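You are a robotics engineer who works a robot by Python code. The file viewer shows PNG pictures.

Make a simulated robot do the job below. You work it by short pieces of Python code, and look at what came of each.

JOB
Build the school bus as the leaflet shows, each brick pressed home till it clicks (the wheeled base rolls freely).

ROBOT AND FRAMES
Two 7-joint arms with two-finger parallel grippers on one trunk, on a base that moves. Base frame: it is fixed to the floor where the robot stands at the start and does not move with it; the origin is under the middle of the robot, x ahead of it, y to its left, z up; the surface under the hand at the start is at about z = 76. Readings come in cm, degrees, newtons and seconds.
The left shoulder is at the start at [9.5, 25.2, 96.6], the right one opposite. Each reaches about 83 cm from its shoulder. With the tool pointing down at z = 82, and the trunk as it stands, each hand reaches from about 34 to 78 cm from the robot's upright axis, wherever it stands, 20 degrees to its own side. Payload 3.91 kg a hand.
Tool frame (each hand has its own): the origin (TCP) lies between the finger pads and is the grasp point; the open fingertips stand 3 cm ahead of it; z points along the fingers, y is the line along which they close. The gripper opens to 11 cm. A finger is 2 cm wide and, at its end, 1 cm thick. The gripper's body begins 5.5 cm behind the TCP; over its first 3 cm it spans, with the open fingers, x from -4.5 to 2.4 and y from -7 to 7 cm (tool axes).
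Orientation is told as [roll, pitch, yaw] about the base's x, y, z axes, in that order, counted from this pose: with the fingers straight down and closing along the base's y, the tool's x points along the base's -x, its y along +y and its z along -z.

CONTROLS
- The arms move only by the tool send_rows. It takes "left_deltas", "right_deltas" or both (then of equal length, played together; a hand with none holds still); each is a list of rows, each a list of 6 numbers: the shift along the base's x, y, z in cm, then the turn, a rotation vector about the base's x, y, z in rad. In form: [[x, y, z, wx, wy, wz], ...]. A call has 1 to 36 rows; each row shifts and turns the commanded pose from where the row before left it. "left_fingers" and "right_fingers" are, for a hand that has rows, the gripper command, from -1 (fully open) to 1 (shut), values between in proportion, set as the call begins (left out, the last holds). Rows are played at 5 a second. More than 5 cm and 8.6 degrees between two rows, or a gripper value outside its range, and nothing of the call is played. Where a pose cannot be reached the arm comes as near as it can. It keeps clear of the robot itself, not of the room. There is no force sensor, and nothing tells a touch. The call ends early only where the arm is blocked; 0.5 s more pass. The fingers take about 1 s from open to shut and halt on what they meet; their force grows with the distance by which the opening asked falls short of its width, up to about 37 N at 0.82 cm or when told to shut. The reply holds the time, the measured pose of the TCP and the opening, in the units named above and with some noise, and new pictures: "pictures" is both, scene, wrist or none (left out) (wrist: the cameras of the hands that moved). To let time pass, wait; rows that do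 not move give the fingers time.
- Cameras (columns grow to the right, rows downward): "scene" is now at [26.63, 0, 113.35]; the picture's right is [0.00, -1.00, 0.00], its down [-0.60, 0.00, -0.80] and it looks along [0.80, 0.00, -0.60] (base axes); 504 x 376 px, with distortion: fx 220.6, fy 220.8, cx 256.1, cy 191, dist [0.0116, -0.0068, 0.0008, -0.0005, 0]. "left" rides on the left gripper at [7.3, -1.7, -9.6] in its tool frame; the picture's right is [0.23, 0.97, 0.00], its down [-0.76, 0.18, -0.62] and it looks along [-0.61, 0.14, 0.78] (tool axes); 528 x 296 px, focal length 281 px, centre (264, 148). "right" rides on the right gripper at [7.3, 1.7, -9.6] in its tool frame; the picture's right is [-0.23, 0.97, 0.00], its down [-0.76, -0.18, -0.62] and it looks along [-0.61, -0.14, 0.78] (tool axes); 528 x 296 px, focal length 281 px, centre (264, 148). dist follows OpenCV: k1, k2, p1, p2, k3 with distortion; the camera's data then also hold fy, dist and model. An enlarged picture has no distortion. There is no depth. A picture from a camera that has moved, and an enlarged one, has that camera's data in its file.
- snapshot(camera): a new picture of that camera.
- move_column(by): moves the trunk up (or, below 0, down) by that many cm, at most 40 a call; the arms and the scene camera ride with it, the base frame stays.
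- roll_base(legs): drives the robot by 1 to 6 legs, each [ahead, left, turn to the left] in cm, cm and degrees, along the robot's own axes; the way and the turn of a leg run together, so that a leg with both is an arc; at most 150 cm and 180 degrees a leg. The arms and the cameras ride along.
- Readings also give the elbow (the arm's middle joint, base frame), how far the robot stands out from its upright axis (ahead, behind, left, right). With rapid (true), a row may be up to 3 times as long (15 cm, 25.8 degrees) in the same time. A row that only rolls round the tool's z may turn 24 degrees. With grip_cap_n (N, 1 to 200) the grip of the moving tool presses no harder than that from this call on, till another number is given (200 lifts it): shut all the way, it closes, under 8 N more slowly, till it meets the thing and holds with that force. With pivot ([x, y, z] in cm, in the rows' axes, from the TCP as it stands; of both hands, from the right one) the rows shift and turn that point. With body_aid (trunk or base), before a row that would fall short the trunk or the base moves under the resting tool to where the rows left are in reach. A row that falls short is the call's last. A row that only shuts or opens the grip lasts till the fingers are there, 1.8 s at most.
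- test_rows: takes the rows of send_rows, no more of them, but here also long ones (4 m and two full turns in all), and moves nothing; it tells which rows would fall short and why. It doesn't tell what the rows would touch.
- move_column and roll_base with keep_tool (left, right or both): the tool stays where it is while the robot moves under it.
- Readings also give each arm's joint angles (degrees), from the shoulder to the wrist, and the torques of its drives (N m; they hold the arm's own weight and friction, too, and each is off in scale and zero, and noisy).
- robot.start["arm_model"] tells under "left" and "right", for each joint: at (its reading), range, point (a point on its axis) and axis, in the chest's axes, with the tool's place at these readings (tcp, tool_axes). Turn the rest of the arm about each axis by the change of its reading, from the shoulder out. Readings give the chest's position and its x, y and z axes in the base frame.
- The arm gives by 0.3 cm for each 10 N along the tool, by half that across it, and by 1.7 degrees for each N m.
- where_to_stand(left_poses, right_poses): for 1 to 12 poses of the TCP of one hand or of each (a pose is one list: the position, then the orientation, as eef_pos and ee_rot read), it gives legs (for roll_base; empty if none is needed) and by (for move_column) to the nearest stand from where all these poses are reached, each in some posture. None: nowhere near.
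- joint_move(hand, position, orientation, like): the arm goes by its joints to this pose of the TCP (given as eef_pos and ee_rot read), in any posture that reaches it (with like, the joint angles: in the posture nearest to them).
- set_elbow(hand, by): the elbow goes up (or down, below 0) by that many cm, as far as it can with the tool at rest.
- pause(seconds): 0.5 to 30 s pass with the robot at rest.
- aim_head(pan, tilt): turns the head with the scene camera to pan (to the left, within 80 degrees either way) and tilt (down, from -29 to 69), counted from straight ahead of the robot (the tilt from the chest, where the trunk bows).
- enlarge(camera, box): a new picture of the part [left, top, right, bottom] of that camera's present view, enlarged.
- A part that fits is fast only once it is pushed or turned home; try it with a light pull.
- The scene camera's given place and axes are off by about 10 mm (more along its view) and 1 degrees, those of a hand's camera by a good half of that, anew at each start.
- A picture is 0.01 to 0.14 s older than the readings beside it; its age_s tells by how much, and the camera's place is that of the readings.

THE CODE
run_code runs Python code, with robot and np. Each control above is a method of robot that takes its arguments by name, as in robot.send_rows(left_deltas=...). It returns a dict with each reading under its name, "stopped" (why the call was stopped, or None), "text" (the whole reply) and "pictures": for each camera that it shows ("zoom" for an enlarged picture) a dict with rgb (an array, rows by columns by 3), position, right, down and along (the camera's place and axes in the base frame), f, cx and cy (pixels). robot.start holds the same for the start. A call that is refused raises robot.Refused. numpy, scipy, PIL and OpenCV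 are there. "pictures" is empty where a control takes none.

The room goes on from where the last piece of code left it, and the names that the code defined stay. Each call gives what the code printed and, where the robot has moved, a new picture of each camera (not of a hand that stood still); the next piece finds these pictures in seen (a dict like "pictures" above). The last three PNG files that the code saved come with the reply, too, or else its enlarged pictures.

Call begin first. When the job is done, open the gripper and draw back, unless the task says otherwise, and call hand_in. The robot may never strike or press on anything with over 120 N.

Request:
begin()

```text
The code runs in /workdir/runs/start0.
time_s: 0.0
left_eef_pos: [46.85, 34.56, 106.05]
left_ee_rot: [0.0, 0.0, 0.0]
left_grip_width: 11.03
left_joint angles: [15.8, 131.5, 44.8, 95.0, 129.9, -99.9, 32.6]
left_joint torques: [11.83, 7.32, 5.98, -4.94, 0.1, -0.04, 0.07]
left_elbow: [20.11, 48.78, 117.78]
right_eef_pos: [41.72, -10.85, 106.22]
right_ee_rot: [0.1, 0.0, -0.2]
right_grip_width: 11.01
right_joint angles: [152.7, 26.6, -68.8, 100.6, -59.0, 115.2, -94.5]
right_joint torques: [15.8, -2.2, 6.28, -3.26, -0.08, 0.05, -0.05]
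right_elbow: [37.18, -37.38, 110.63]
trunk travel left (down, up): [-22.5, 28.9]
robot x, y, heading: [-0.0, -0.15, 0.3]
stands out: [51.8, 32.3, 56.8, 44.8]
chest position: [8.0, 0.01, 97.87]
chest axes: [[0.7927, 0.0, -0.6096], [0.0, 1.0, 0.0], [0.6096, 0.0, 0.7927]]
head pan, tilt: [0.0, 37.0]
at 0 s; pictures: scene, right, left
```

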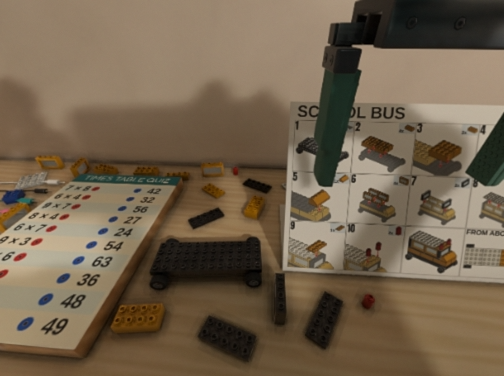

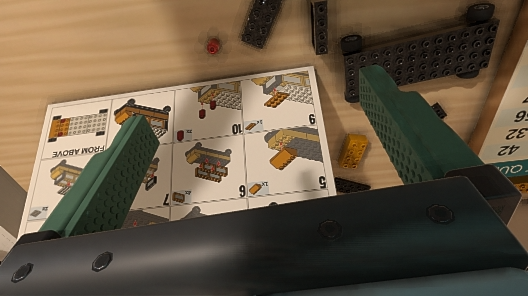

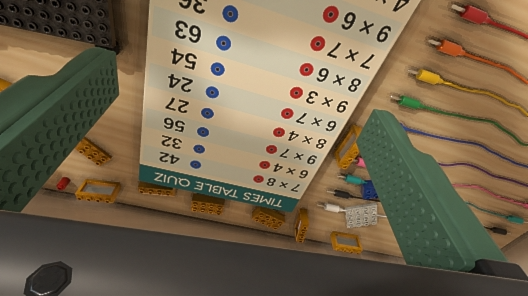

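```python
print(robot.start.keys())
print(robot.start["arm_model"])
for k,v in robot.start["pictures"].items():
    print(k, {a:(b if a!='rgb' else b.shape) for a,b in v.items()})
r=robot.enlarge(camera="scene", box=[270,90,504,290])
print(r["text"])
print({a:(b if a!='rgb' else b.shape) for a,b in r["pictures"]["zoom"].items()})
r=robot.enlarge(camera="scene", box=[0,130,280,300])
```

```text
dict_keys(['stopped', 'text', 'time_s', 'left_eef_pos', 'left_ee_rot', 'left_grip_width', 'left_joint angles', 'left_joint torques', 'left_elbow', 'right_eef_pos', 'right_ee_rot', 'right_grip_width', 'right_joint angles', 'right_joint torques', 'right_elbow', 'trunk travel left (down, up)', 'robot x, y, heading', 'stands out', 'chest position', 'chest axes', 'head pan, tilt', 'pictures', 'arm_model'])
{'left': {'at': [15.78, 131.48, 44.77, 95.03, 129.93, -99.87, 32.6], 'range': [[-66.0, 170.0], [-23.0, 147.0], [-147.0, 147.0], [2.0, 144.0], [-164.0, 164.0], [-115.0, 115.0], [-172.0, 172.0]], 'point': [[2.0, 18.2, 0.0], [2.0, 25.2, 0.0], [0.2, 32.68, 6.36], [-2.38, 48.73, 23.31], [2.67, 45.64, 31.72], [14.23, 34.56, 45.13], [17.58, 34.56, 40.77]], 'axis': [[0.0, -1.0, 0.0], [0.9623, 0.0, 0.2719], [0.1801, -0.7492, -0.6374], [0.8224, 0.4702, -0.3203], [-0.5534, 0.5304, -0.6422], [-0.4266, -0.8427, -0.3284], [-0.6099, -0.0001, 0.7925]], 'slides': [False, False, False, False, False, False, False], 'tcp': [25.82, 34.56, 30.07], 'tool_axes': [[-0.7925, -0.0005, -0.6099], [-0.0005, 1.0, -0.0003], [0.6099, 0.0001, -0.7925]]}, 'right': {'at': [152.67, 26.63, -68.84, 100.63, -59.0, 115.16, -94.51], 'range': [[-66.0, 170.0], [-23.0, 147.0], [-147.0, 147.0], [2.0, 144.0], [-164.0, 164.0], [-115.0, 115.0], [-172.0, 172.0]], 'point': [[2.0, -18.2, 0.0], [2.0, -25.2, 0.0], [6.1, -29.67, 7.93], [15.27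, -37.62, 28.04], [14.42, -29.61, 34.43], [10.2, -10.76, 42.39], [13.55, -10.76, 38.03]], 'axis': [[0.0, -1.0, 0.0], [0.8884, 0.0, -0.4591], [0.4104, -0.4482, 0.7942], [-0.9028, -0.3227, 0.2844], [-0.2023, 0.902, 0.3813], [-0.7904, 0.0796, -0.6074], [0.6094, 0.0005, -0.7929]], 'slides': [False, False, False, False, False, False, False], 'tcp': [21.78, -10.76, 27.33], 'tool_axes': [[-0.7929, 0.0009, -0.6094], [0.0004, 1.0, 0.0009], [0.6094, 0.0005, -0.7929]]}}
scene {'position': array([ 26.63,   0.  , 113.35]), 'right': array([ 0., -1.,  0.]), 'down': array([-0.6018,  0.    , -0.7986]), 'along': array([ 0.7986,  0.    , -0.6018]), 'f': 220.6, 'cx': 256.1, 'cy': 191.0, 'fy': 220.8, 'dist': array([ 0.0116, -0.0068,  0.0008, -0.0005,  0.    ]), 'model': 'radial', 'age_s': 0.133, 'rgb': (376, 504, 3)}
right {'position': array([ 34.53,  -8.95, 115.86]), 'right': array([2.280e-01, 9.736e-01, 4.000e-04]), 'down': array([ 0.7621, -0.1787,  0.6223]), 'along': array([ 0.6061, -0.1416, -0.7828]), 'f': 281.2, 'cx': 264.0, 'cy': 148.0, 'age_s': 0.1, 'rgb': (296, 528, 3)}
left {'position': array([ 39.58,  32.85, 115.44]), 'right': array([-2.284e-01,  9.735e-01,  1.000e-04]), 'down': array([0.7609, 0.1784, 0.6239]), 'along': array([ 0.6073,  0.1426, -0.7815]), 'f': 281.2, 'cx': 264.0, 'cy': 148.0, 'age_s': 0.105, 'rgb': (296, 528, 3)}
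1.88 times; it has an f, cx and cy of its own
{'position': array([ 26.63,   0.  , 113.35]), 'right': array([ 0., -1.,  0.]), 'down': array([-0.6018,  0.    , -0.7986]), 'along': array([ 0.7986,  0.    , -0.6018]), 'f': 415.8, 'cx': 13.8, 'cy': 190.5, 'age_s': 0.133, 'rgb': (376, 504, 3)}
at 0 s; pictures: 002_zoom.png, 003_zoom.png
```

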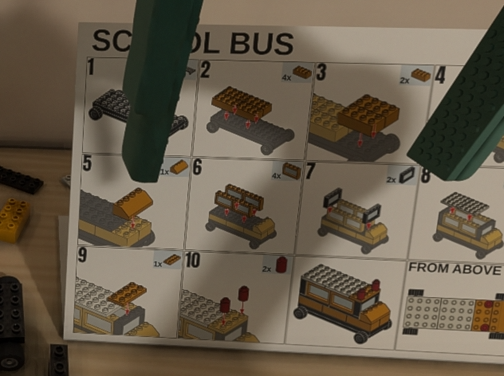

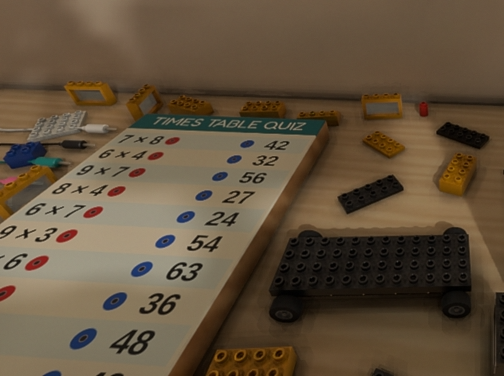

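```python
import numpy as np, cv2
from PIL import Image
from scipy.spatial.transform import Rotation as Rot
R0=np.diag([-1.,1.,-1.])
S={}
def upd(r):
    for k,v in r.items():
        if k not in('pictures','text'): S[k]=v
    return r
upd(robot.start)
def rpy2R(rpy): return Rot.from_euler('xyz',rpy,degrees=True).as_matrix()@R0
def R2rpy(R): return Rot.from_matrix(R@R0.T).as_euler('xyz',degrees=True)
def pose(h): return np.array(S[h+'_eef_pos'],float), rpy2R(S[h+'_ee_rot'])
def st(h=None):
    for hh in ([h] if h else ['left','right']):
        print(hh,S[hh+'_eef_pos'],S[hh+'_ee_rot'],'w',S[hh+'_grip_width'],'q',S[hh+'_joint angles'],'elb',S[hh+'_elbow'])
    print('t',S['time_s'],'stopped',S['stopped'])
def save(img,name,scale=1):
    a=img['rgb'] if isinstance(img,dict) else img
    im=Image.fromarray(np.asarray(a).astype(np.uint8))
    if scale!=1: im=im.resize((int(im.width*scale),int(im.height*scale)),Image.LANCZOS)
    im.save(name)
r=upd(robot.send_rows(right_deltas=[[-0.5,-3.5,0.6,0,0,0]]*8))
print(r['text'])
r=upd(robot.aim_head(pan=-25,tilt=30))
print(r['text'])
```

```text
time_s: 1.4
left_eef_pos: [46.87, 34.6, 106.02]
left_ee_rot: [0.0, 0.0, 0.0]
left_grip_width: 11.03
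left_joint angles: [15.9, 131.5, 44.8, 94.9, 130.0, -100.0, 32.6]
left_joint torques: [12.45, 7.8, 6.11, -5.18, 0.02, 0.0, 0.01]
left_elbow: [20.57, 48.67, 117.77]
right_eef_pos: [39.86, -25.05, 108.56]
right_ee_rot: [0.2, 0.0, -0.1]
right_grip_width: 11.01
right_joint angles: [169.8, 50.0, -85.5, 106.1, -50.6, 115.3, -113.5]
right_joint torques: [12.04, -6.75, 5.91, -3.81, -0.17, 0.19, 0.0]
right_elbow: [26.8, -48.91, 112.28]
right hand out of reach, approached as far as the arm can: row 5 (row 5: joint 1, 6 at its end (1 is at the shoulder); short by 3.5 cm and 0.0 degrees)
right joints allow a turn about the tool's z of: [280.0, -50.0]
trunk travel left (down, up): [-22.5, 28.9]
robot x, y, heading: [0.01, -0.14, 0.3]
stands out: [51.8, 32.3, 56.8, 55.6]
chest position: [8.03, 0.02, 97.82]
chest axes: [[0.7921, -0.0001, -0.6104], [-0.0001, 1.0, -0.0003], [0.6104, 0.0003, 0.7921]]
head pan, tilt: [0.0, 37.0]
time_s: 2.7
left_eef_pos: [46.85, 34.56, 106.05]
left_ee_rot: [0.0, 0.0, 0.0]
left_grip_width: 11.03
left_joint angles: [15.9, 131.5, 44.8, 94.9, 130.0, -100.0, 32.6]
left_joint torques: [11.36, 7.42, 5.92, -4.67, 0.05, -0.03, -0.03]
left_elbow: [20.57, 48.67, 117.77]
right_eef_pos: [39.84, -25.05, 108.55]
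right_ee_rot: [0.1, 0.0, -0.1]
right_grip_width: 11.01
right_joint angles: [169.7, 49.9, -85.4, 106.1, -50.6, 115.3, -113.4]
right_joint torques: [12.54, -6.5, 5.45, -4.05, -0.09, 0.03, -0.04]
right_elbow: [27.07, -48.54, 112.62]
trunk travel left (down, up): [-22.5, 28.9]
robot x, y, heading: [-0.0, -0.15, 0.3]
stands out: [51.8, 32.3, 56.8, 55.6]
chest position: [8.0, -0.01, 97.82]
chest axes: [[0.7922, 0.0, -0.6102], [0.0, 1.0, 0.0], [0.6102, 0.0, 0.7922]]
head pan, tilt: [-25.1, 30.1]
at 3 s; pictures: scene, right
```

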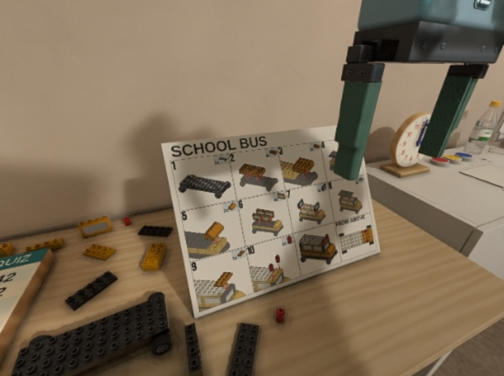

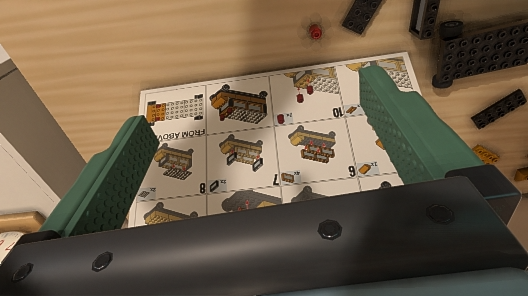

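```python
def zoom(cam,box,name=None,scale=1):
    r=robot.enlarge(camera=cam,box=[int(round(b)) for b in box]); z=r['pictures']['zoom']
    if name: save(z,name,scale)
    return z
z=zoom('scene',[165,148,255,215],'a.png',2)
z=zoom('scene',[232,140,322,207],'b.png',2)
z=zoom('scene',[290,135,380,202],'c.png',2)
```

```text
at 3 s; pictures: a.png, b.png, c.png
```

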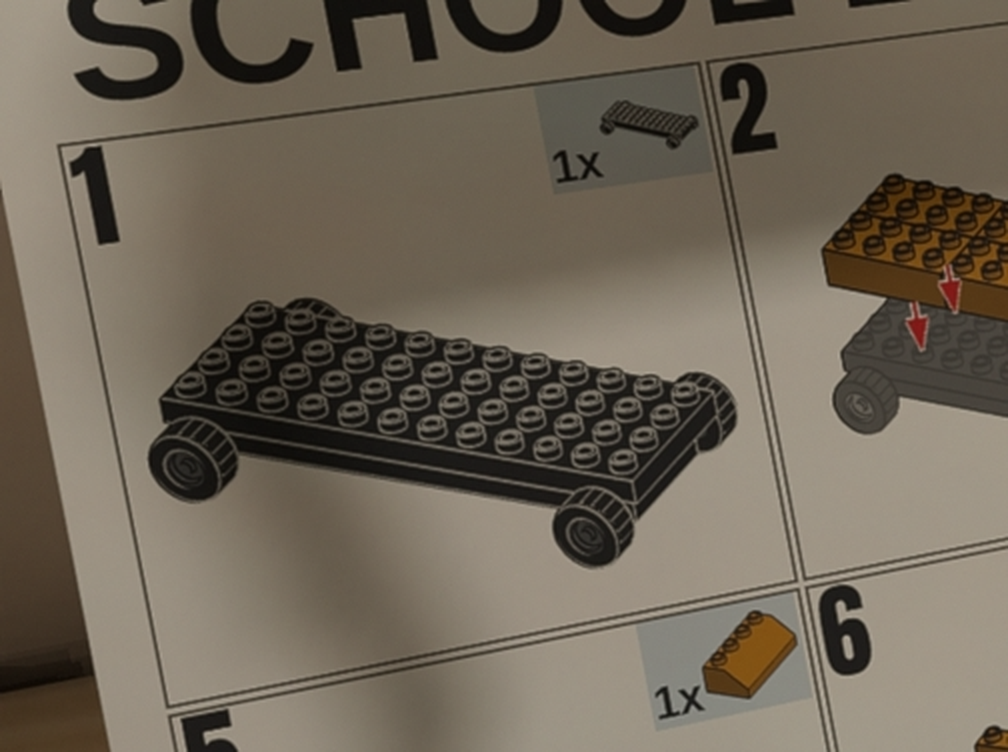

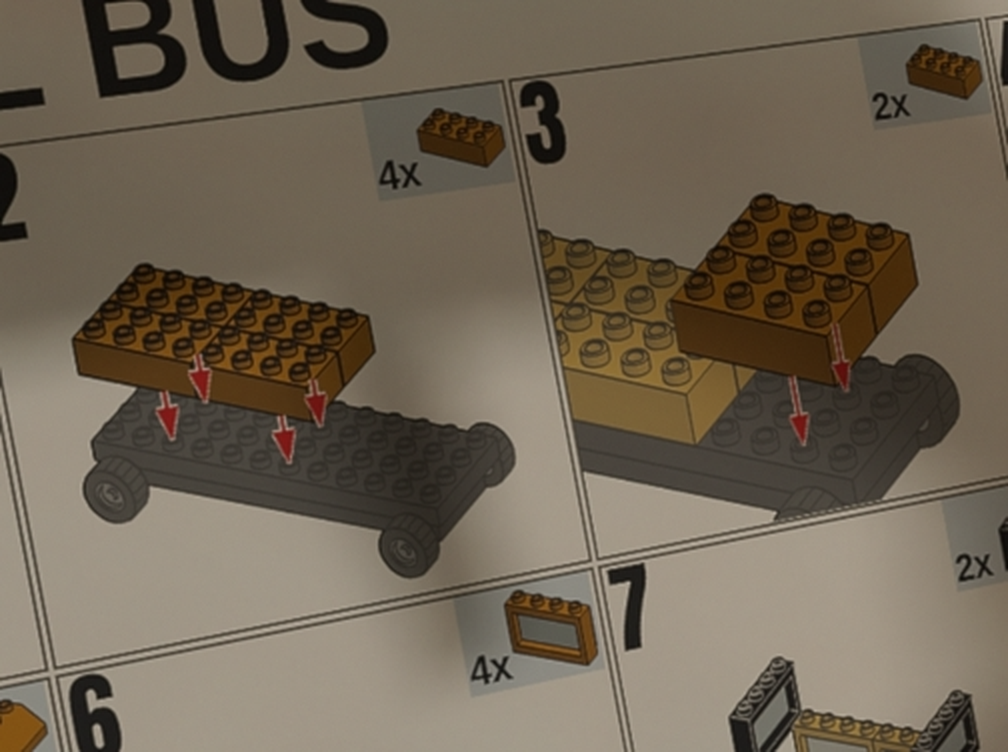

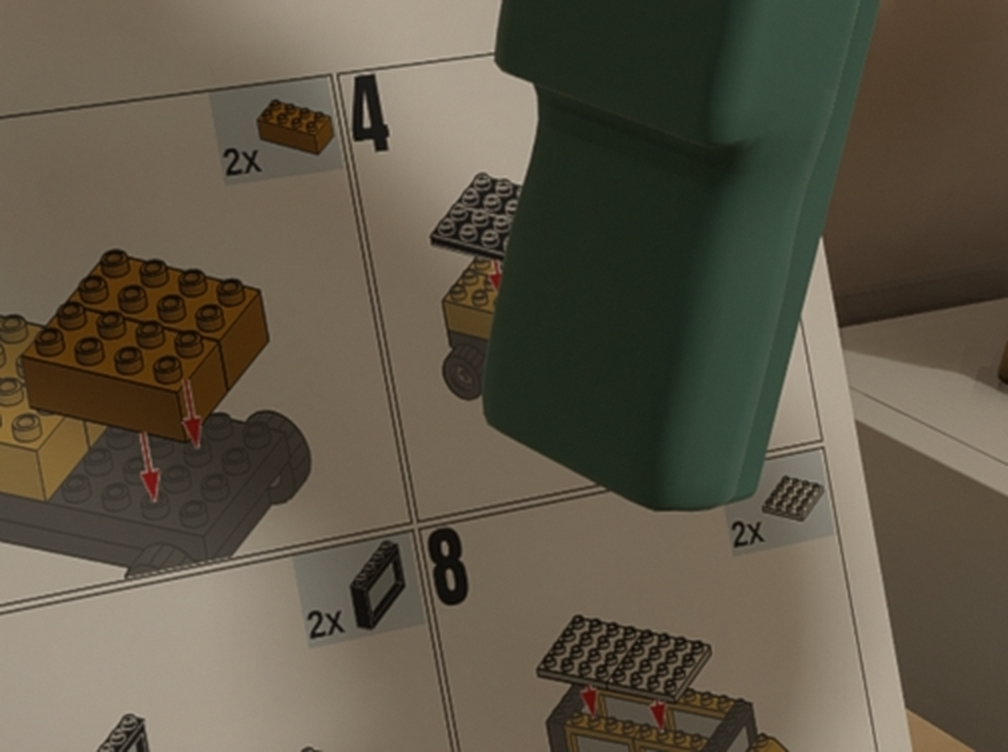

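```python
print(robot.test_rows(right_deltas=[[5,-10,8,0,0,0]])['text'])
print(robot.test_rows(right_deltas=[[0,-10,4,0,0,-0.5]])['text'])
print(robot.test_rows(right_deltas=[[5,-15,0,0,0,0]])['text'])
```

```text
right hand would fall short: row 1 (row 1: joint 1, 6 at its end (1 is at the shoulder); short by 13.6 cm and 0.0 degrees; another posture of the arm reaches the last pose; with body_aid the robot looks for a place from which the rows are in reach)
right hand would fall short: row 1 (row 1: joint 1, 6 at its end (1 is at the shoulder); short by 10.6 cm and 28.0 degrees; another posture of the arm reaches the last pose; with body_aid the robot looks for a place from which the rows are in reach)
right hand would fall short: row 1 (row 1: joint 1, 6 at its end (1 is at the shoulder); short by 14.9 cm and 0.0 degrees; another posture of the arm reaches the last pose; with body_aid the robot looks for a place from which the rows are in reach)
at 3 s; pictures: scene
```

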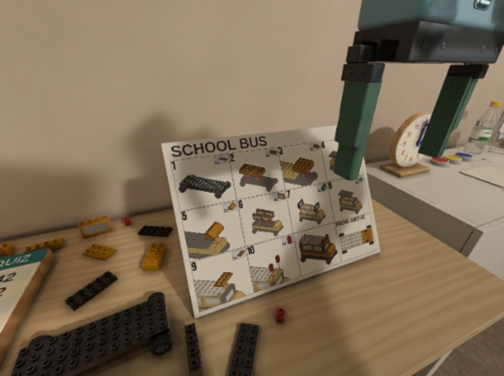

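```python
AM=robot.start['arm_model']
def chestT():
    return np.array(S['chest position'],float), np.array(S['chest axes'],float).T
def fk_chest(h,q,pts=False):
    m=AM[h]; R=np.eye(3); t=np.zeros(3); P=[]
    for i in range(7):
        a=np.array(m['axis'][i],float); a/=np.linalg.norm(a); p=np.array(m['point'][i],float)
        Ri=Rot.from_rotvec(a*np.radians(q[i]-m['at'][i])).as_matrix()
        P.append(R@p+t)
        t=R@(p-Ri@p)+t; R=R@Ri
    pos=R@np.array(m['tcp'])+t; Rt=R@np.array(m['tool_axes']).T
    if pts: return pos,Rt,P
    return pos,Rt
def fk(h,q,ch=None,pts=False):
    c,C=ch if ch is not None else chestT()
    o=fk_chest(h,q,True)
    if pts: return c+C@o[0],C@o[1],[c+C@p for p in o[2]]
    return c+C@o[0],C@o[1]
for h in ['left','right']:
    p,R,P=fk(h,S[h+'_joint angles'],pts=True); print(h,p.round(2),R2rpy(R).round(2),S[h+'_eef_pos'],np.round(P,1))
from scipy.optimize import least_squares
def ik(h,p,R,q0,ch=None,wreg=0.003):
    rng=np.array(AM[h]['range']); mid=rng.mean(1); half=(rng[:,1]-rng[:,0])/2
    def f(q):
        pp,RR=fk(h,q,ch)
        return np.r_[pp-p,Rot.from_matrix(RR@R.T).as_rotvec()*30,0.15*((q-mid)/half)**3]
    s=least_squares(f,np.clip(q0,rng[:,0]+1,rng[:,1]-1),bounds=(rng[:,0],rng[:,1]),max_nfev=60)
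    e=np.linalg.norm(s.fun[:6])
    return s.x,e,np.min(np.minimum(s.x-rng[:,0],rng[:,1]-s.x))
def ikall(h,p,R,n=25,ch=None,seed=0):
    rs=np.random.RandomState(seed); rng=np.array(AM[h]['range']); out=[]
    for i in range(n):
        q,e,m=ik(h,np.array(p,float),R,rs.uniform(rng[:,0],rng[:,1]),ch)
        if e<0.15 and not any(np.abs(q-o[0]).max()<15 for o in out): out.append((q,e,m,fk(h,q,ch,True)[2][3]))
    out.sort(key=lambda o:-o[2]); return out
import time
t0=time.time()
for p in ([45,-35,108],[52,0,84],[45,-10,84]):
  for yaw in (0,90,180,-90):
    print(p,yaw)
    for o in ikall('right',p,rpy2R([0,0,yaw]),n=10): print('   ',o[0].round(0),round(o[2]),o[3].round(0))
print(time.time()-t0)
```

```text
left [ 46.77  34.57 106.02] [-0.03 -0.03  0.09] [46.85, 34.56, 106.05] [[  9.6  18.2  96.6]
 [  9.6  25.2  96.6]
 [ 12.   32.7 102.7]
 [ 20.3  48.7 117.8]
 [ 29.4  45.6 121.4]
 [ 46.8  34.6 125. ]
 [ 46.8  34.6 119.5]]
right [ 39.87 -24.92 108.56] [ 0.08  0.   -0.02] [39.84, -25.05, 108.55] [[  9.6 -18.2  96.6]
 [  9.6 -25.2  96.6]
 [ 14.4 -32.8 100.9]
 [ 27.  -48.7 112.7]
 [ 32.4 -42.3 118.6]
 [ 39.9 -24.9 127.6]
 [ 39.9 -24.9 122.1]]
[45, -35, 108] 0
    [  19.  130.   46.   95.  131. -104.   33.] 11 [ 19. -49. 118.]
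    [  18.  130.   47.   95.  -50.  104. -146.] 11 [ 19. -49. 118.]
[45, -35, 108] 90
    [ 23. 134.  38.  95. -46. 100. 120.] 13 [ 18. -48. 120.]
    [  19.  130.   46.   95.  131. -104.  -57.] 11 [ 19. -49. 118.]
[45, -35, 108] 180
    [ 22. 133.  40.  95. -47. 101.  31.] 14 [ 18. -48. 119.]
    [  15.  128.   52.   95.  128. -106. -145.] 9 [ 20. -50. 117.]
[45, -35, 108] -90
    [ 22. 133.  40.  95. -47. 101. -59.] 14 [ 18. -48. 119.]
    [  20.  132.   43.   95.  132. -102.  122.] 13 [ 19. -49. 118.]
[52, 0, 84] 0
    [ 138.   12.  -93.   89.  -80.   90. -103.] 25 [ 42. -29. 103.]
    [136.  12. -90.  89.  98. -92.  77.] 23 [ 42. -29. 101.]
[52, 0, 84] 90
    [137.  12. -91.  89.  99. -91. -13.] 24 [ 42. -29. 102.]
    [142.  12. -98.  89. -76.  86. 166.] 6 [ 42. -29. 105.]
[52, 0, 84] 180
    [139.  12. -93.  89. -79.  89.  77.] 26 [ 42. -29. 103.]
    [ 136.   12.  -90.   89.   99.  -92. -103.] 23 [ 42. -29. 102.]
[52, 0, 84] -90
    [139.  12. -93.  89. -79.  89. -13.] 26 [ 42. -29. 103.]
    [140.  12. -94.  89. 102. -88. 167.] 5 [ 42. -29. 103.]
[45, -10, 84] 0
    [138.  32. -90. 116. -80.  91. -96.] 24 [ 39. -40. 102.]
    [137.  32. -89. 116. 100. -92.  84.] 23 [ 39. -40. 102.]
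[45, -10, 84] 90
    [ 148.   31. -102.  116.  -74.   82.  172.] 0 [ 38. -40. 107.]
[45, -10, 84] 180
    [138.  32. -91. 116. -80.  91.  84.] 24 [ 39. -40. 102.]
    [137.  32. -89. 116. 100. -92. -96.] 23 [ 39. -40. 101.]
[45, -10, 84] -90
    [138.  32. -91. 116. -80.  91.  -6.] 24 [ 39. -40. 102.]
    [ 148.   31. -102.  116.  106.  -82.  172.] 0 [ 38. -40. 107.]
13.65828537940979
at 3 s; pictures: none, as the robot has not moved
```

```python
r=upd(robot.send_rows(right_deltas=[[0,0,0,0,0,0]],right_fingers=1))
st('right')
z=zoom('scene',[312,138,382,190],'a.png',2)
z=zoom('scene',[175,198,255,258],'b.png',2)
z=zoom('scene',[235,188,315,248],'c.png',2)
```

```text
right [39.84, -25.05, 108.56] [0.1, 0.0, -0.2] w 0.01 q [169.7, 49.9, -85.4, 106.1, -50.6, 115.3, -113.4] elb [27.07, -48.54, 112.62]
t 3.8 stopped None
at 4 s; pictures: scene, right, a.png, b.png, c.png
```

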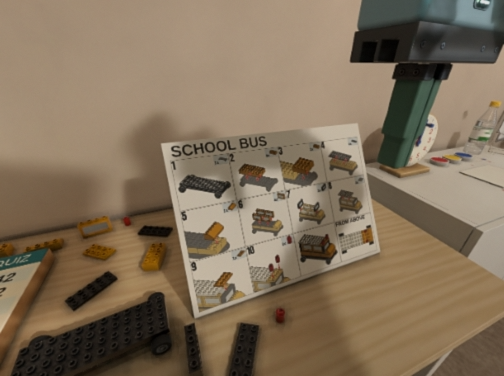

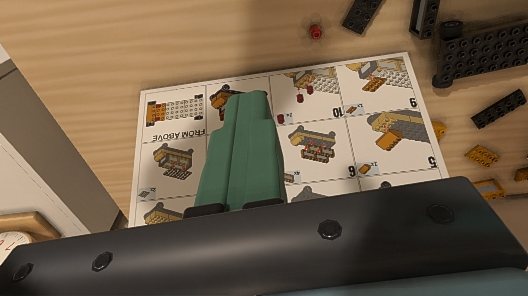

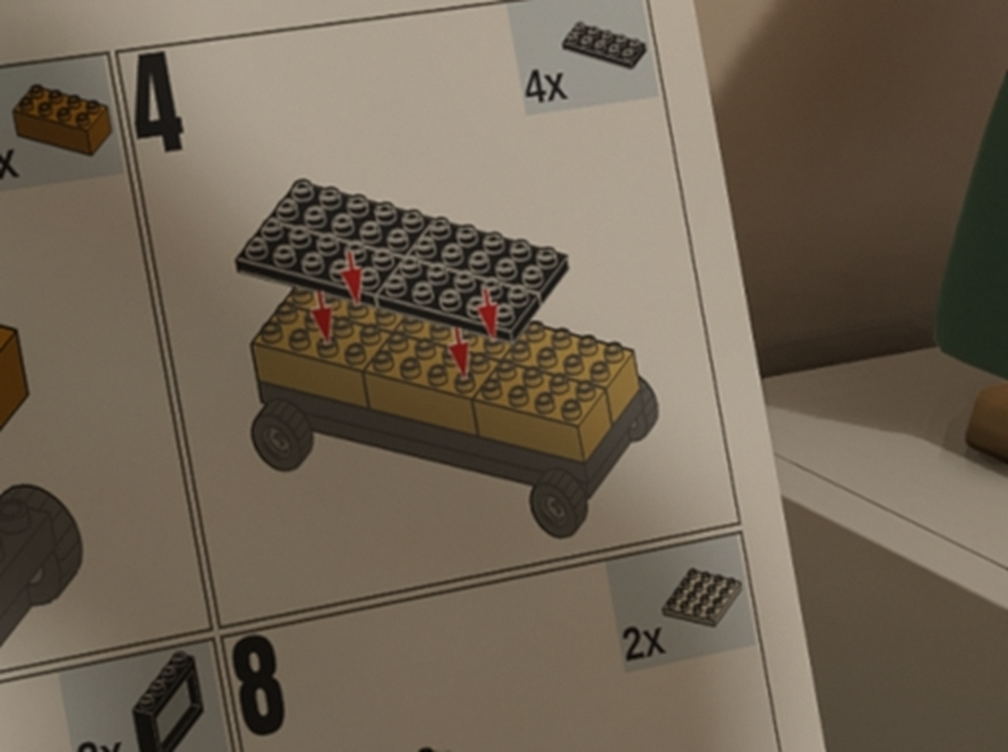

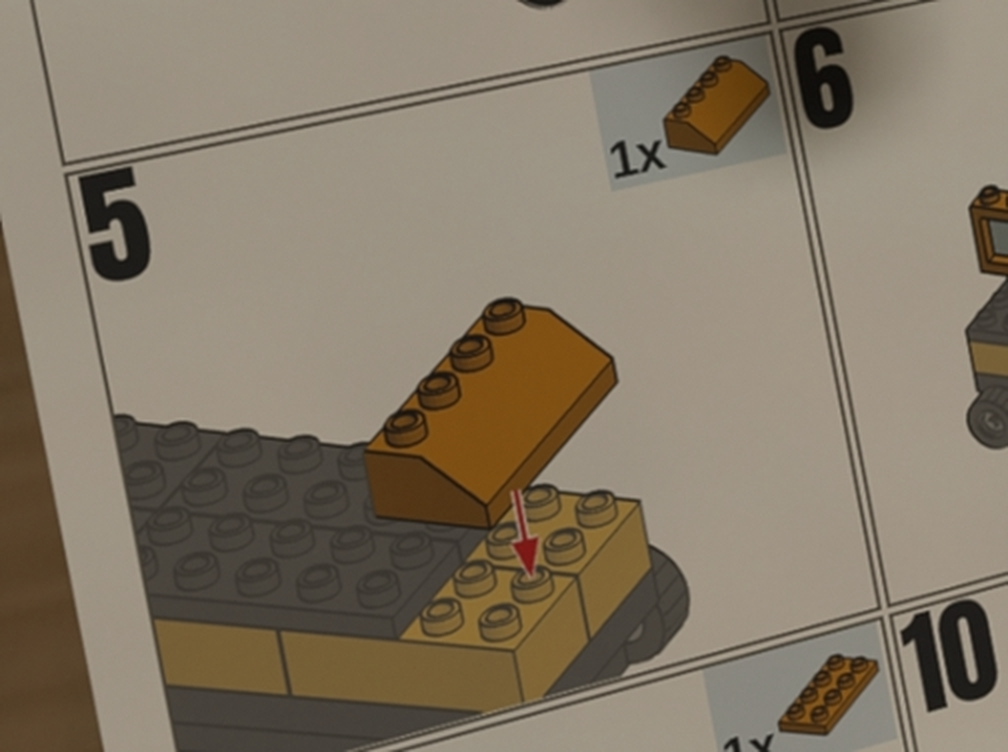

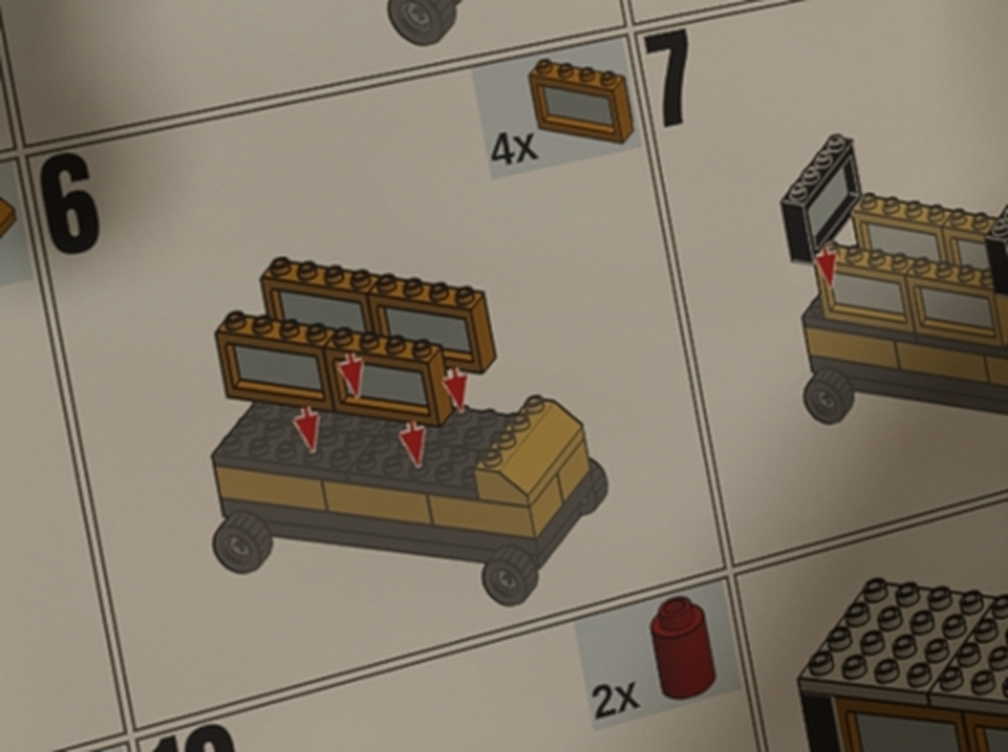

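```python
z=zoom('scene',[283,178,373,238],'a.png',2)
z=zoom('scene',[183,252,263,312],'b.png',2)
z=zoom('scene',[240,236,320,296],'c.png',2)
```

```text
at 4 s; pictures: a.png, b.png, c.png
```

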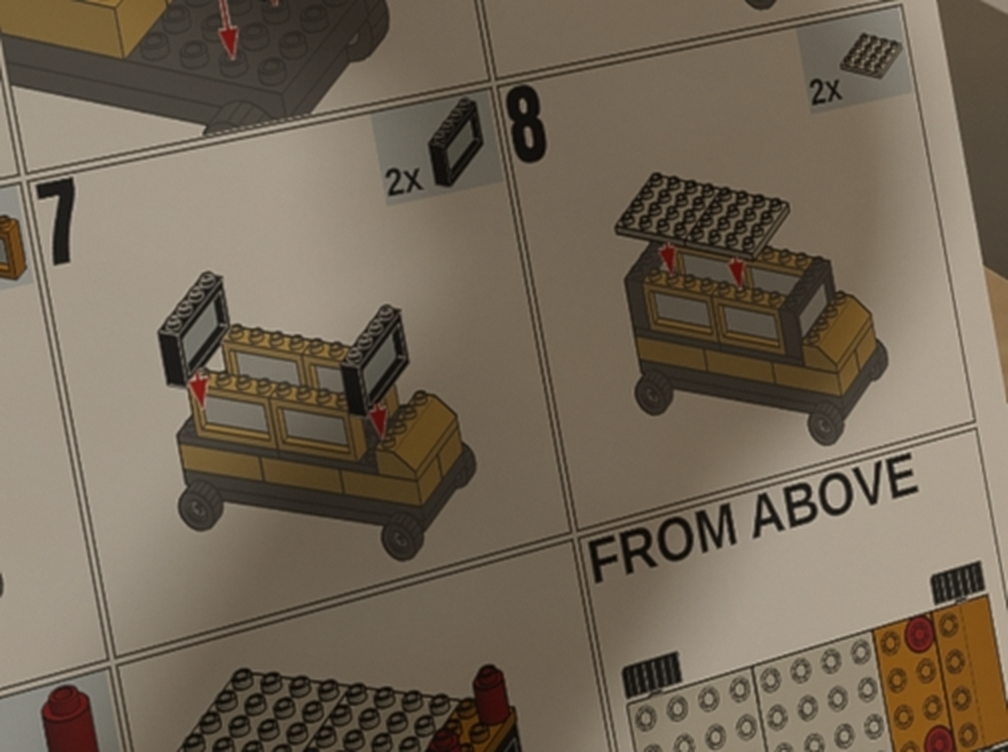

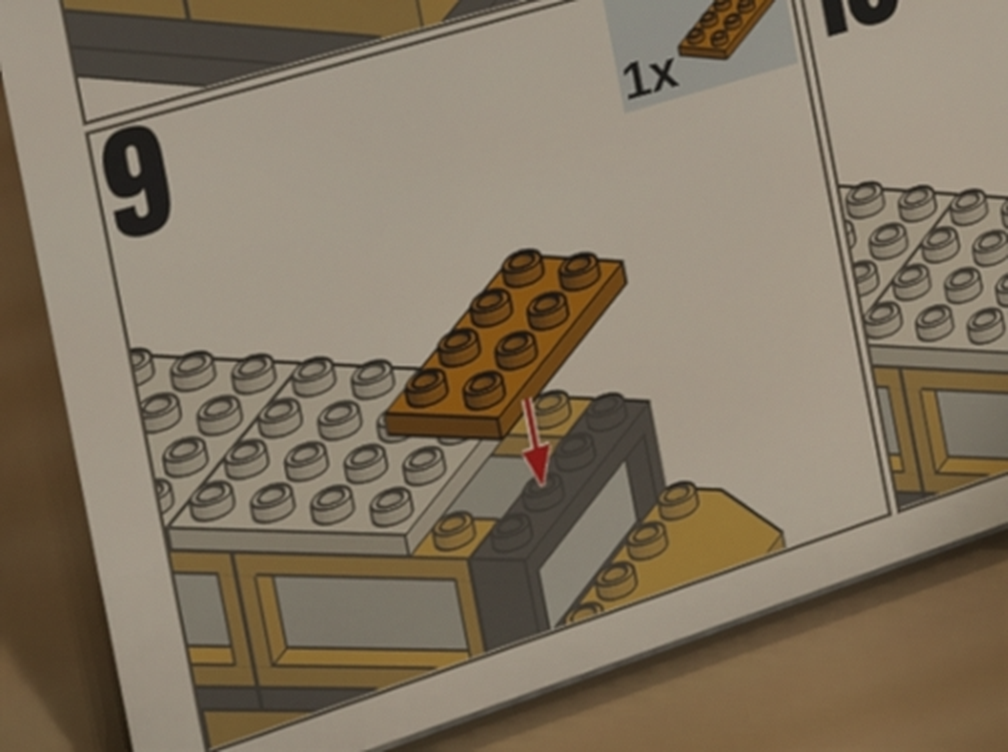

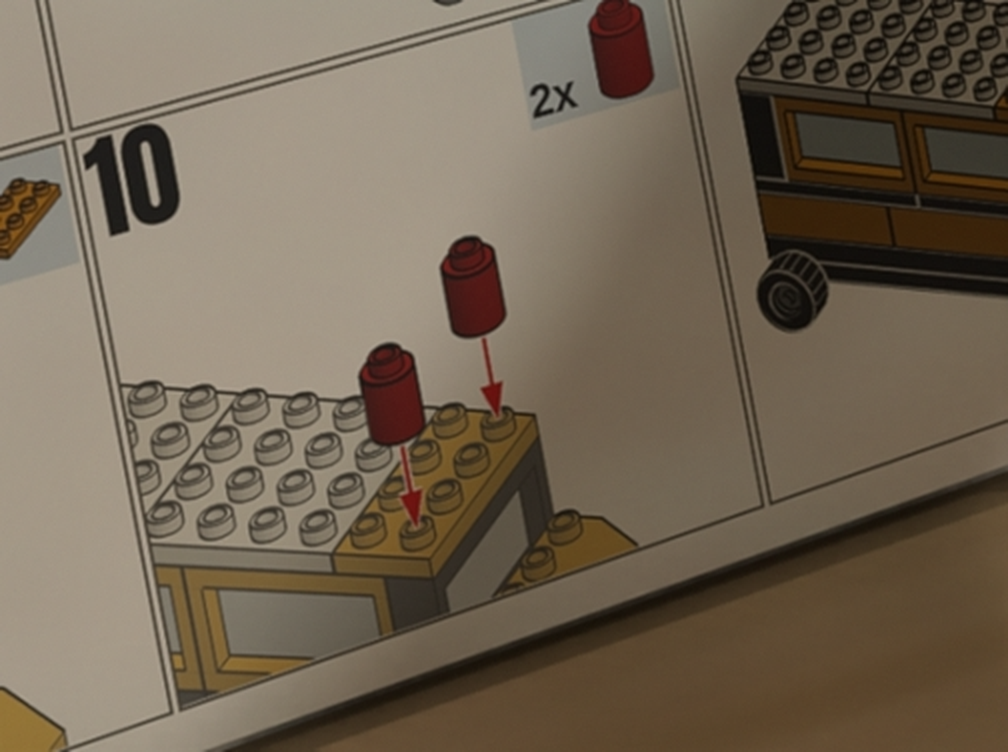

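```python
z=zoom('scene',[285,220,350,272],'a.png',2)
z=zoom('scene',[325,210,385,260],'b.png',2)
z=zoom('right',[138,80,218,135]); save(z['rgb'][::-1,::-1],'c.png',2)
```

```text
at 4 s; pictures: a.png, b.png, c.png
```

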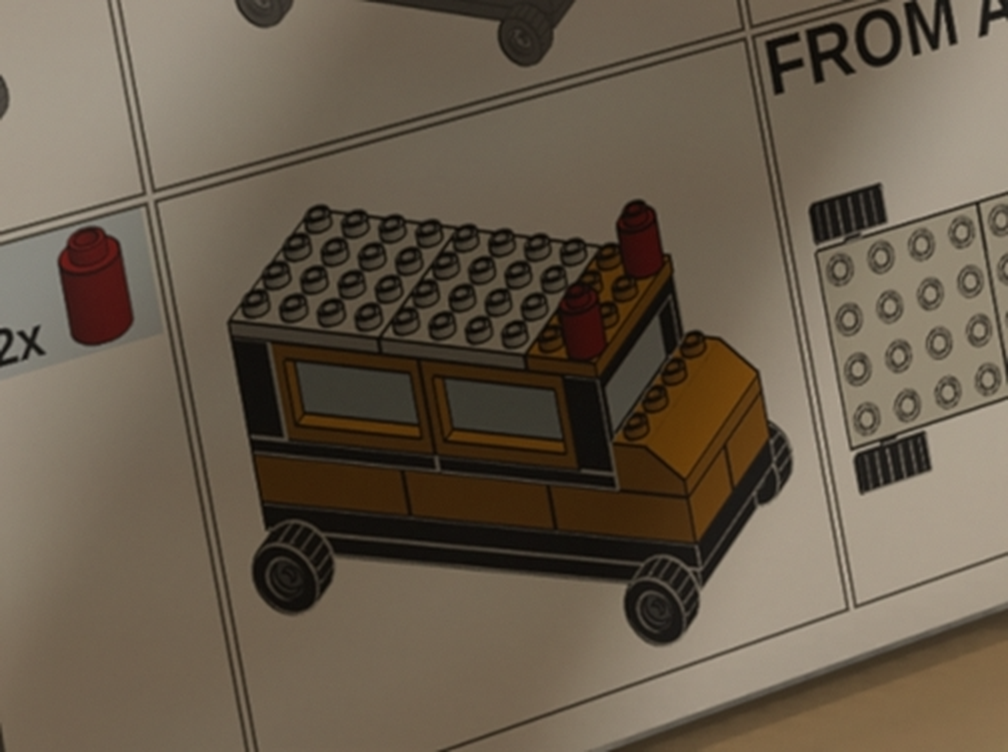

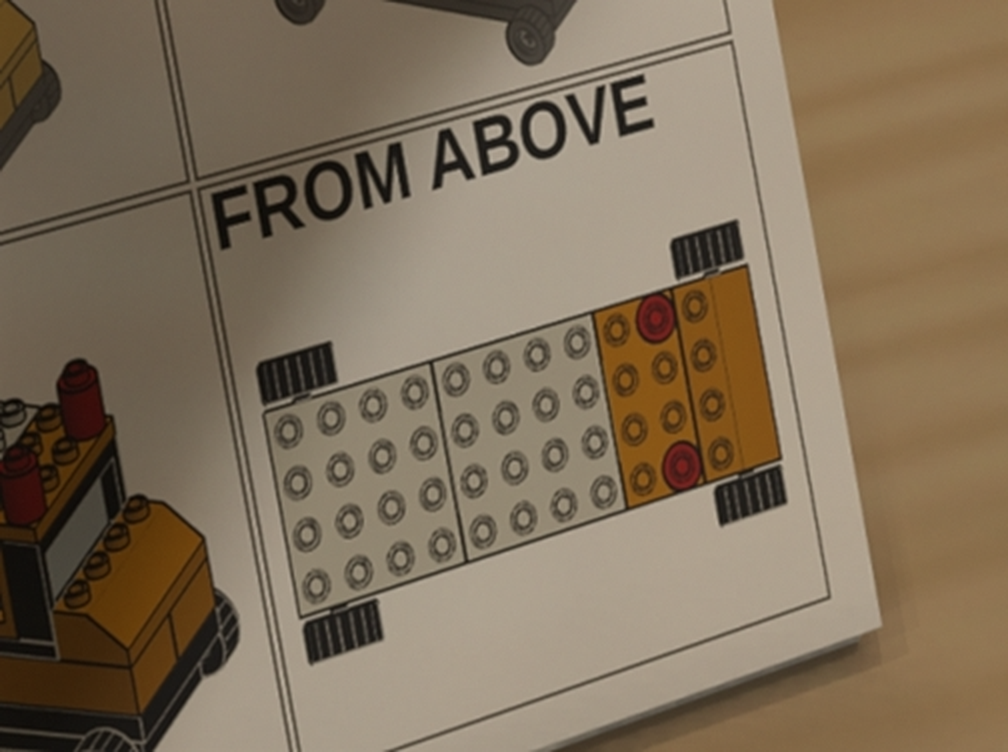

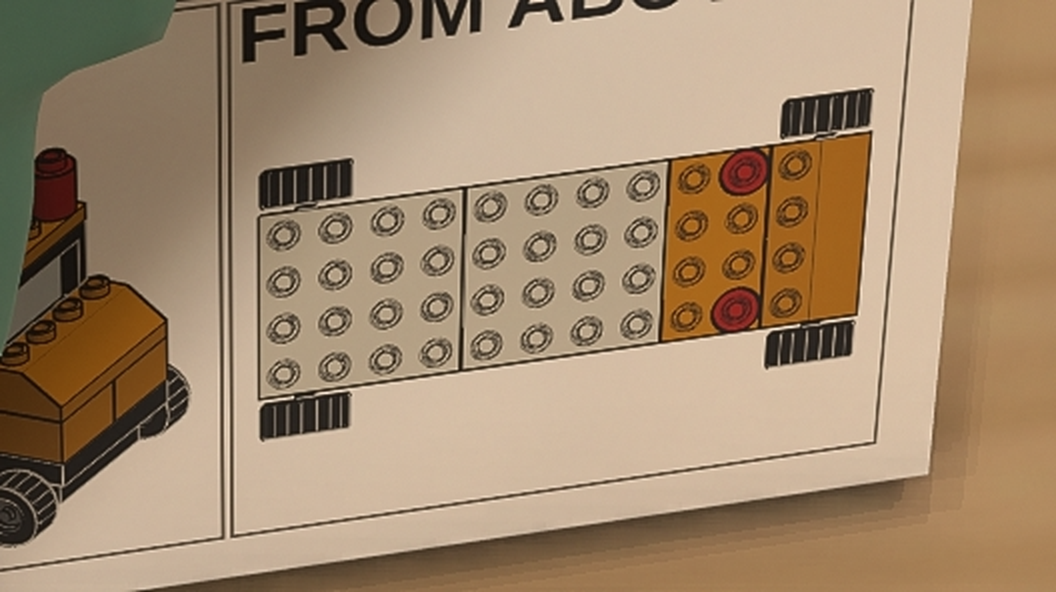

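```python
r=upd(robot.aim_head(pan=35,tilt=40)); sc1=r['pictures']['scene']; save(sc1,'a.png',2)
r=upd(robot.aim_head(pan=0,tilt=58)); sc2=r['pictures']['scene']; save(sc2,'b.png',2)
r=upd(robot.aim_head(pan=60,tilt=45)); sc3=r['pictures']['scene']; save(sc3,'c.png',2)
```

```text
at 9 s; pictures: scene, a.png, b.png, c.png
```

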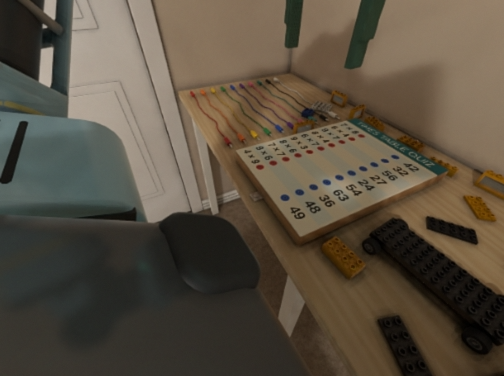

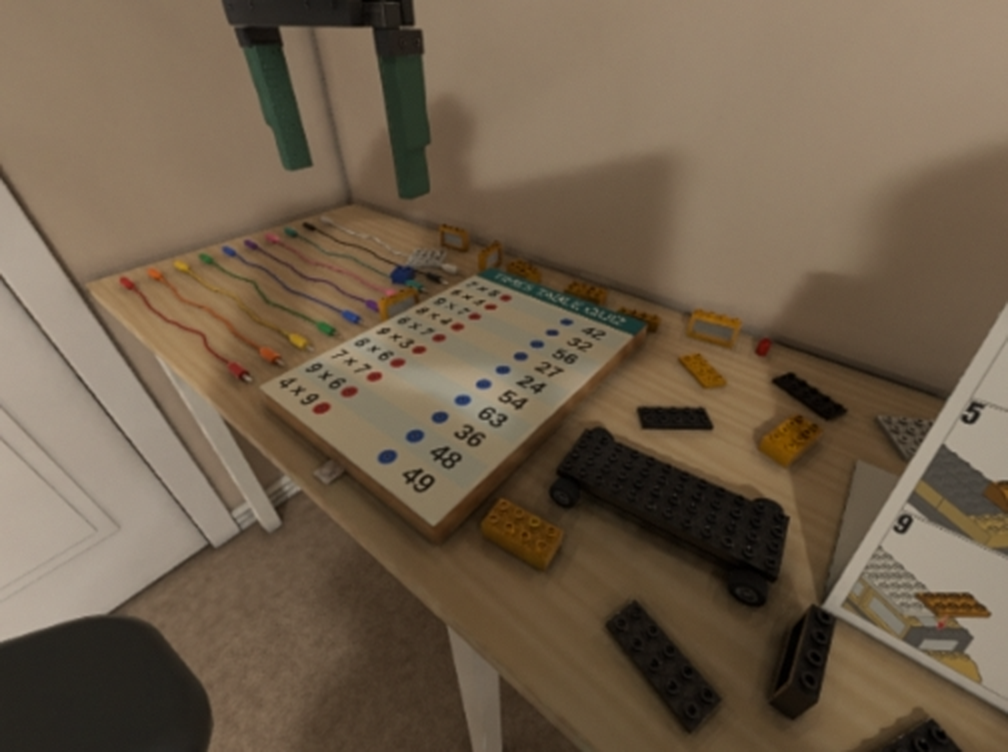

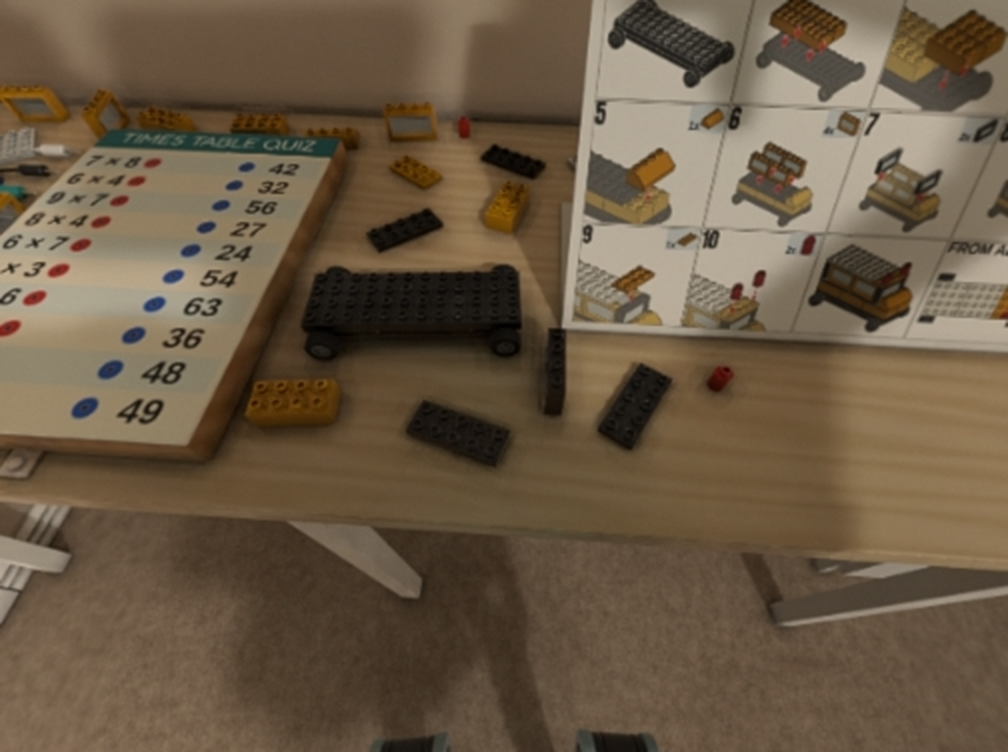

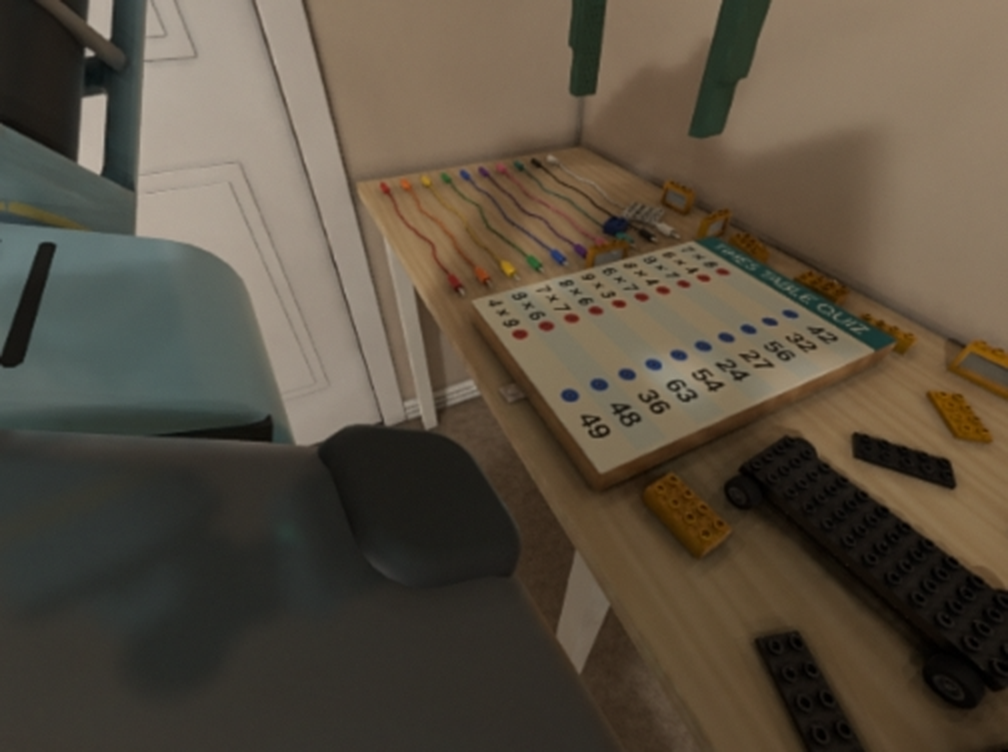

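```python
def ray(pic,uv):
    uv=np.atleast_2d(np.array(uv,float))
    if 'dist' in pic:
        K=np.array([[pic['f'],0,pic['cx']],[0,pic.get('fy',pic['f']),pic['cy']],[0,0,1]])
        n=cv2.undistortPoints(uv.reshape(-1,1,2),K,np.array(pic['dist'])).reshape(-1,2)
    else: n=(uv-[pic['cx'],pic['cy']])/pic['f']
    return n[:,:1]*pic['right']+n[:,1:]*pic['down']+pic['along']
def bp(pic,uv,z):
    d=ray(pic,uv); t=(z-pic['position'][2])/d[:,2]
    o=pic['position']+d*t[:,None]
    return o[0] if np.ndim(uv)==1 else o
def proj(pic,P):
    P=np.atleast_2d(P)-pic['position']
    c=np.c_[P@pic['right'],P@pic['down'],P@pic['along']]
    n=c[:,:2]/c[:,2:]
    if 'dist' in pic:
        k1,k2,p1,p2,k3=pic['dist']; r2=(n**2).sum(1); f=1+k1*r2+k2*r2**2+k3*r2**3
        x,y=n.T; n=np.c_[x*f+2*p1*x*y+p2*(r2+2*x*x), y*f+p1*(r2+2*y*y)+2*p2*x*y]
    return n*[pic['f'],pic.get('fy',pic['f'])]+[pic['cx'],pic['cy']]
for n,uv in dict(tedge1=(0,495),tedge2=(1000,565),wall1=(200,108),wall2=(570,122),leafBL=(563,330),leafBR=(1000,352),quizNR=(208,460),quizFR=(343,160),stand=(562,205)).items():
    print(n,bp(sc2,np.array(uv)/2,76).round(1))
print(bp(sc1,np.array([[353,205],[88,285]])/2,76).round(1))
r=upd(robot.move_column(by=25)); print(r['text'])
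r=upd(robot.aim_head(pan=10,tilt=45)); sc4=r['pictures']['scene']; save(sc4,'a.png',2)
```

```text
tedge1 [35.4 40.  76. ]
tedge2 [ 30.2 -35.2  76. ]
wall1 [93.4 45.9 76. ]
wall2 [89.6 -8.4 76. ]
leafBL [51.7 -5.  76. ]
leafBR [ 49.  -46.3  76. ]
quizNR [38.3 24.8 76. ]
quizFR [80.3 22.2 76. ]
stand [71.  -6.1 76. ]
[[ 93.9 101.7  76. ]
 [ 40.  106.3  76. ]]
time_s: 12.2
left_eef_pos: [46.84, 34.49, 130.76]
left_ee_rot: [0.2, 0.1, 0.0]
left_grip_width: 11.03
left_joint angles: [-10.6, 141.7, 38.1, 81.7, 134.0, -95.0, 23.0]
left_joint torques: [14.94, 6.1, 5.57, -5.45, 0.11, -0.04, 0.08]
left_elbow: [17.89, 44.24, 145.19]
right_eef_pos: [39.74, -24.85, 133.32]
right_ee_rot: [0.4, 0.1, 0.0]
right_grip_width: 0.01
right_joint angles: [144.2, 45.5, -87.1, 96.2, -57.9, 115.1, -121.1]
right_joint torques: [14.45, -6.09, 5.8, -3.15, -0.15, 0.12, 0.01]
right_elbow: [23.6, -46.91, 137.64]
trunk travel left (down, up): [-47.5, 3.9]
robot x, y, heading: [0.01, -0.15, 0.3]
stands out: [51.7, 28.0, 52.3, 53.7]
chest position: [1.55, -0.02, 122.53]
chest axes: [[0.9591, 0.0, -0.2831], [0.0, 1.0, 0.0001], [0.2831, -0.0001, 0.9591]]
head pan, tilt: [60.0, 45.0]
at 14 s; pictures: scene, right, left, a.png
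```

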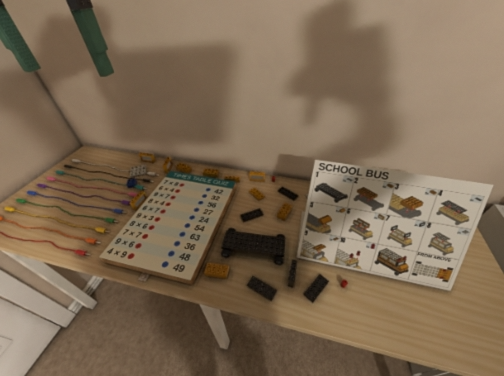

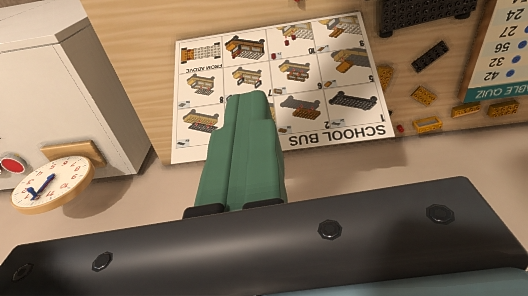

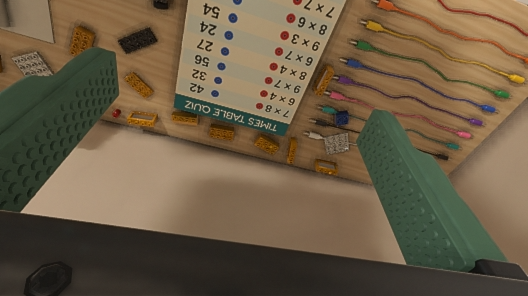

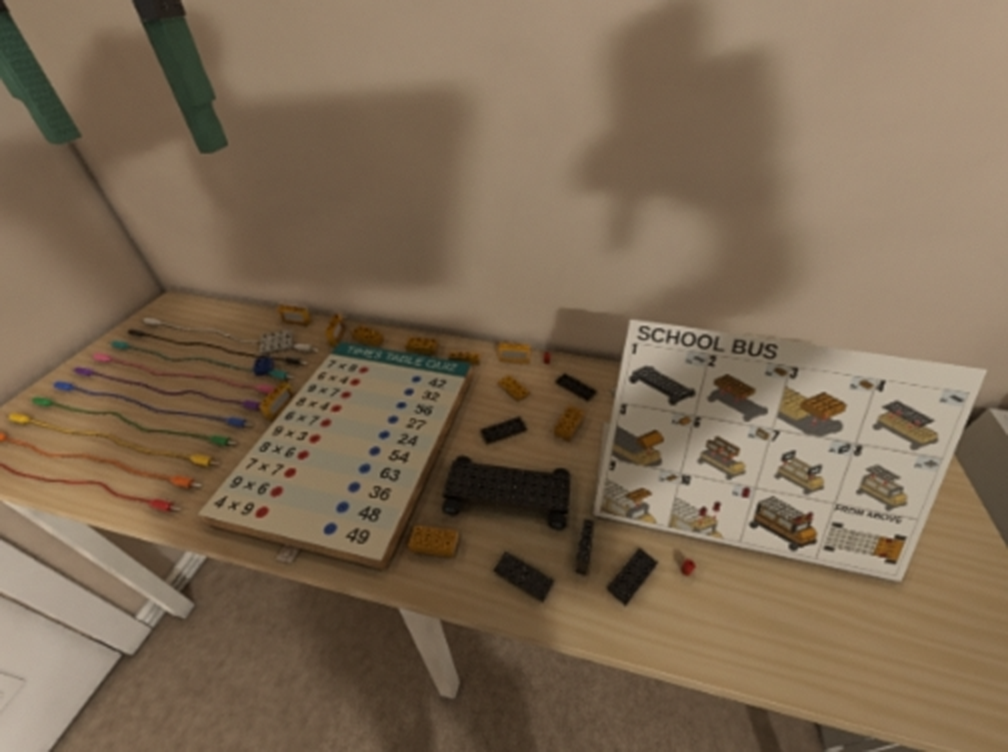

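```python
z=zoom('left',[0,10,180,140]); save(z['rgb'][::-1,::-1],'a.png',2)
z=zoom('left',[150,70,290,165]); save(z['rgb'][::-1,::-1],'b.png',2)
z=zoom('left',[250,55,390,185]); save(z['rgb'][::-1,::-1],'c.png',2)
```

```text
at 14 s; pictures: a.png, b.png, c.png
```

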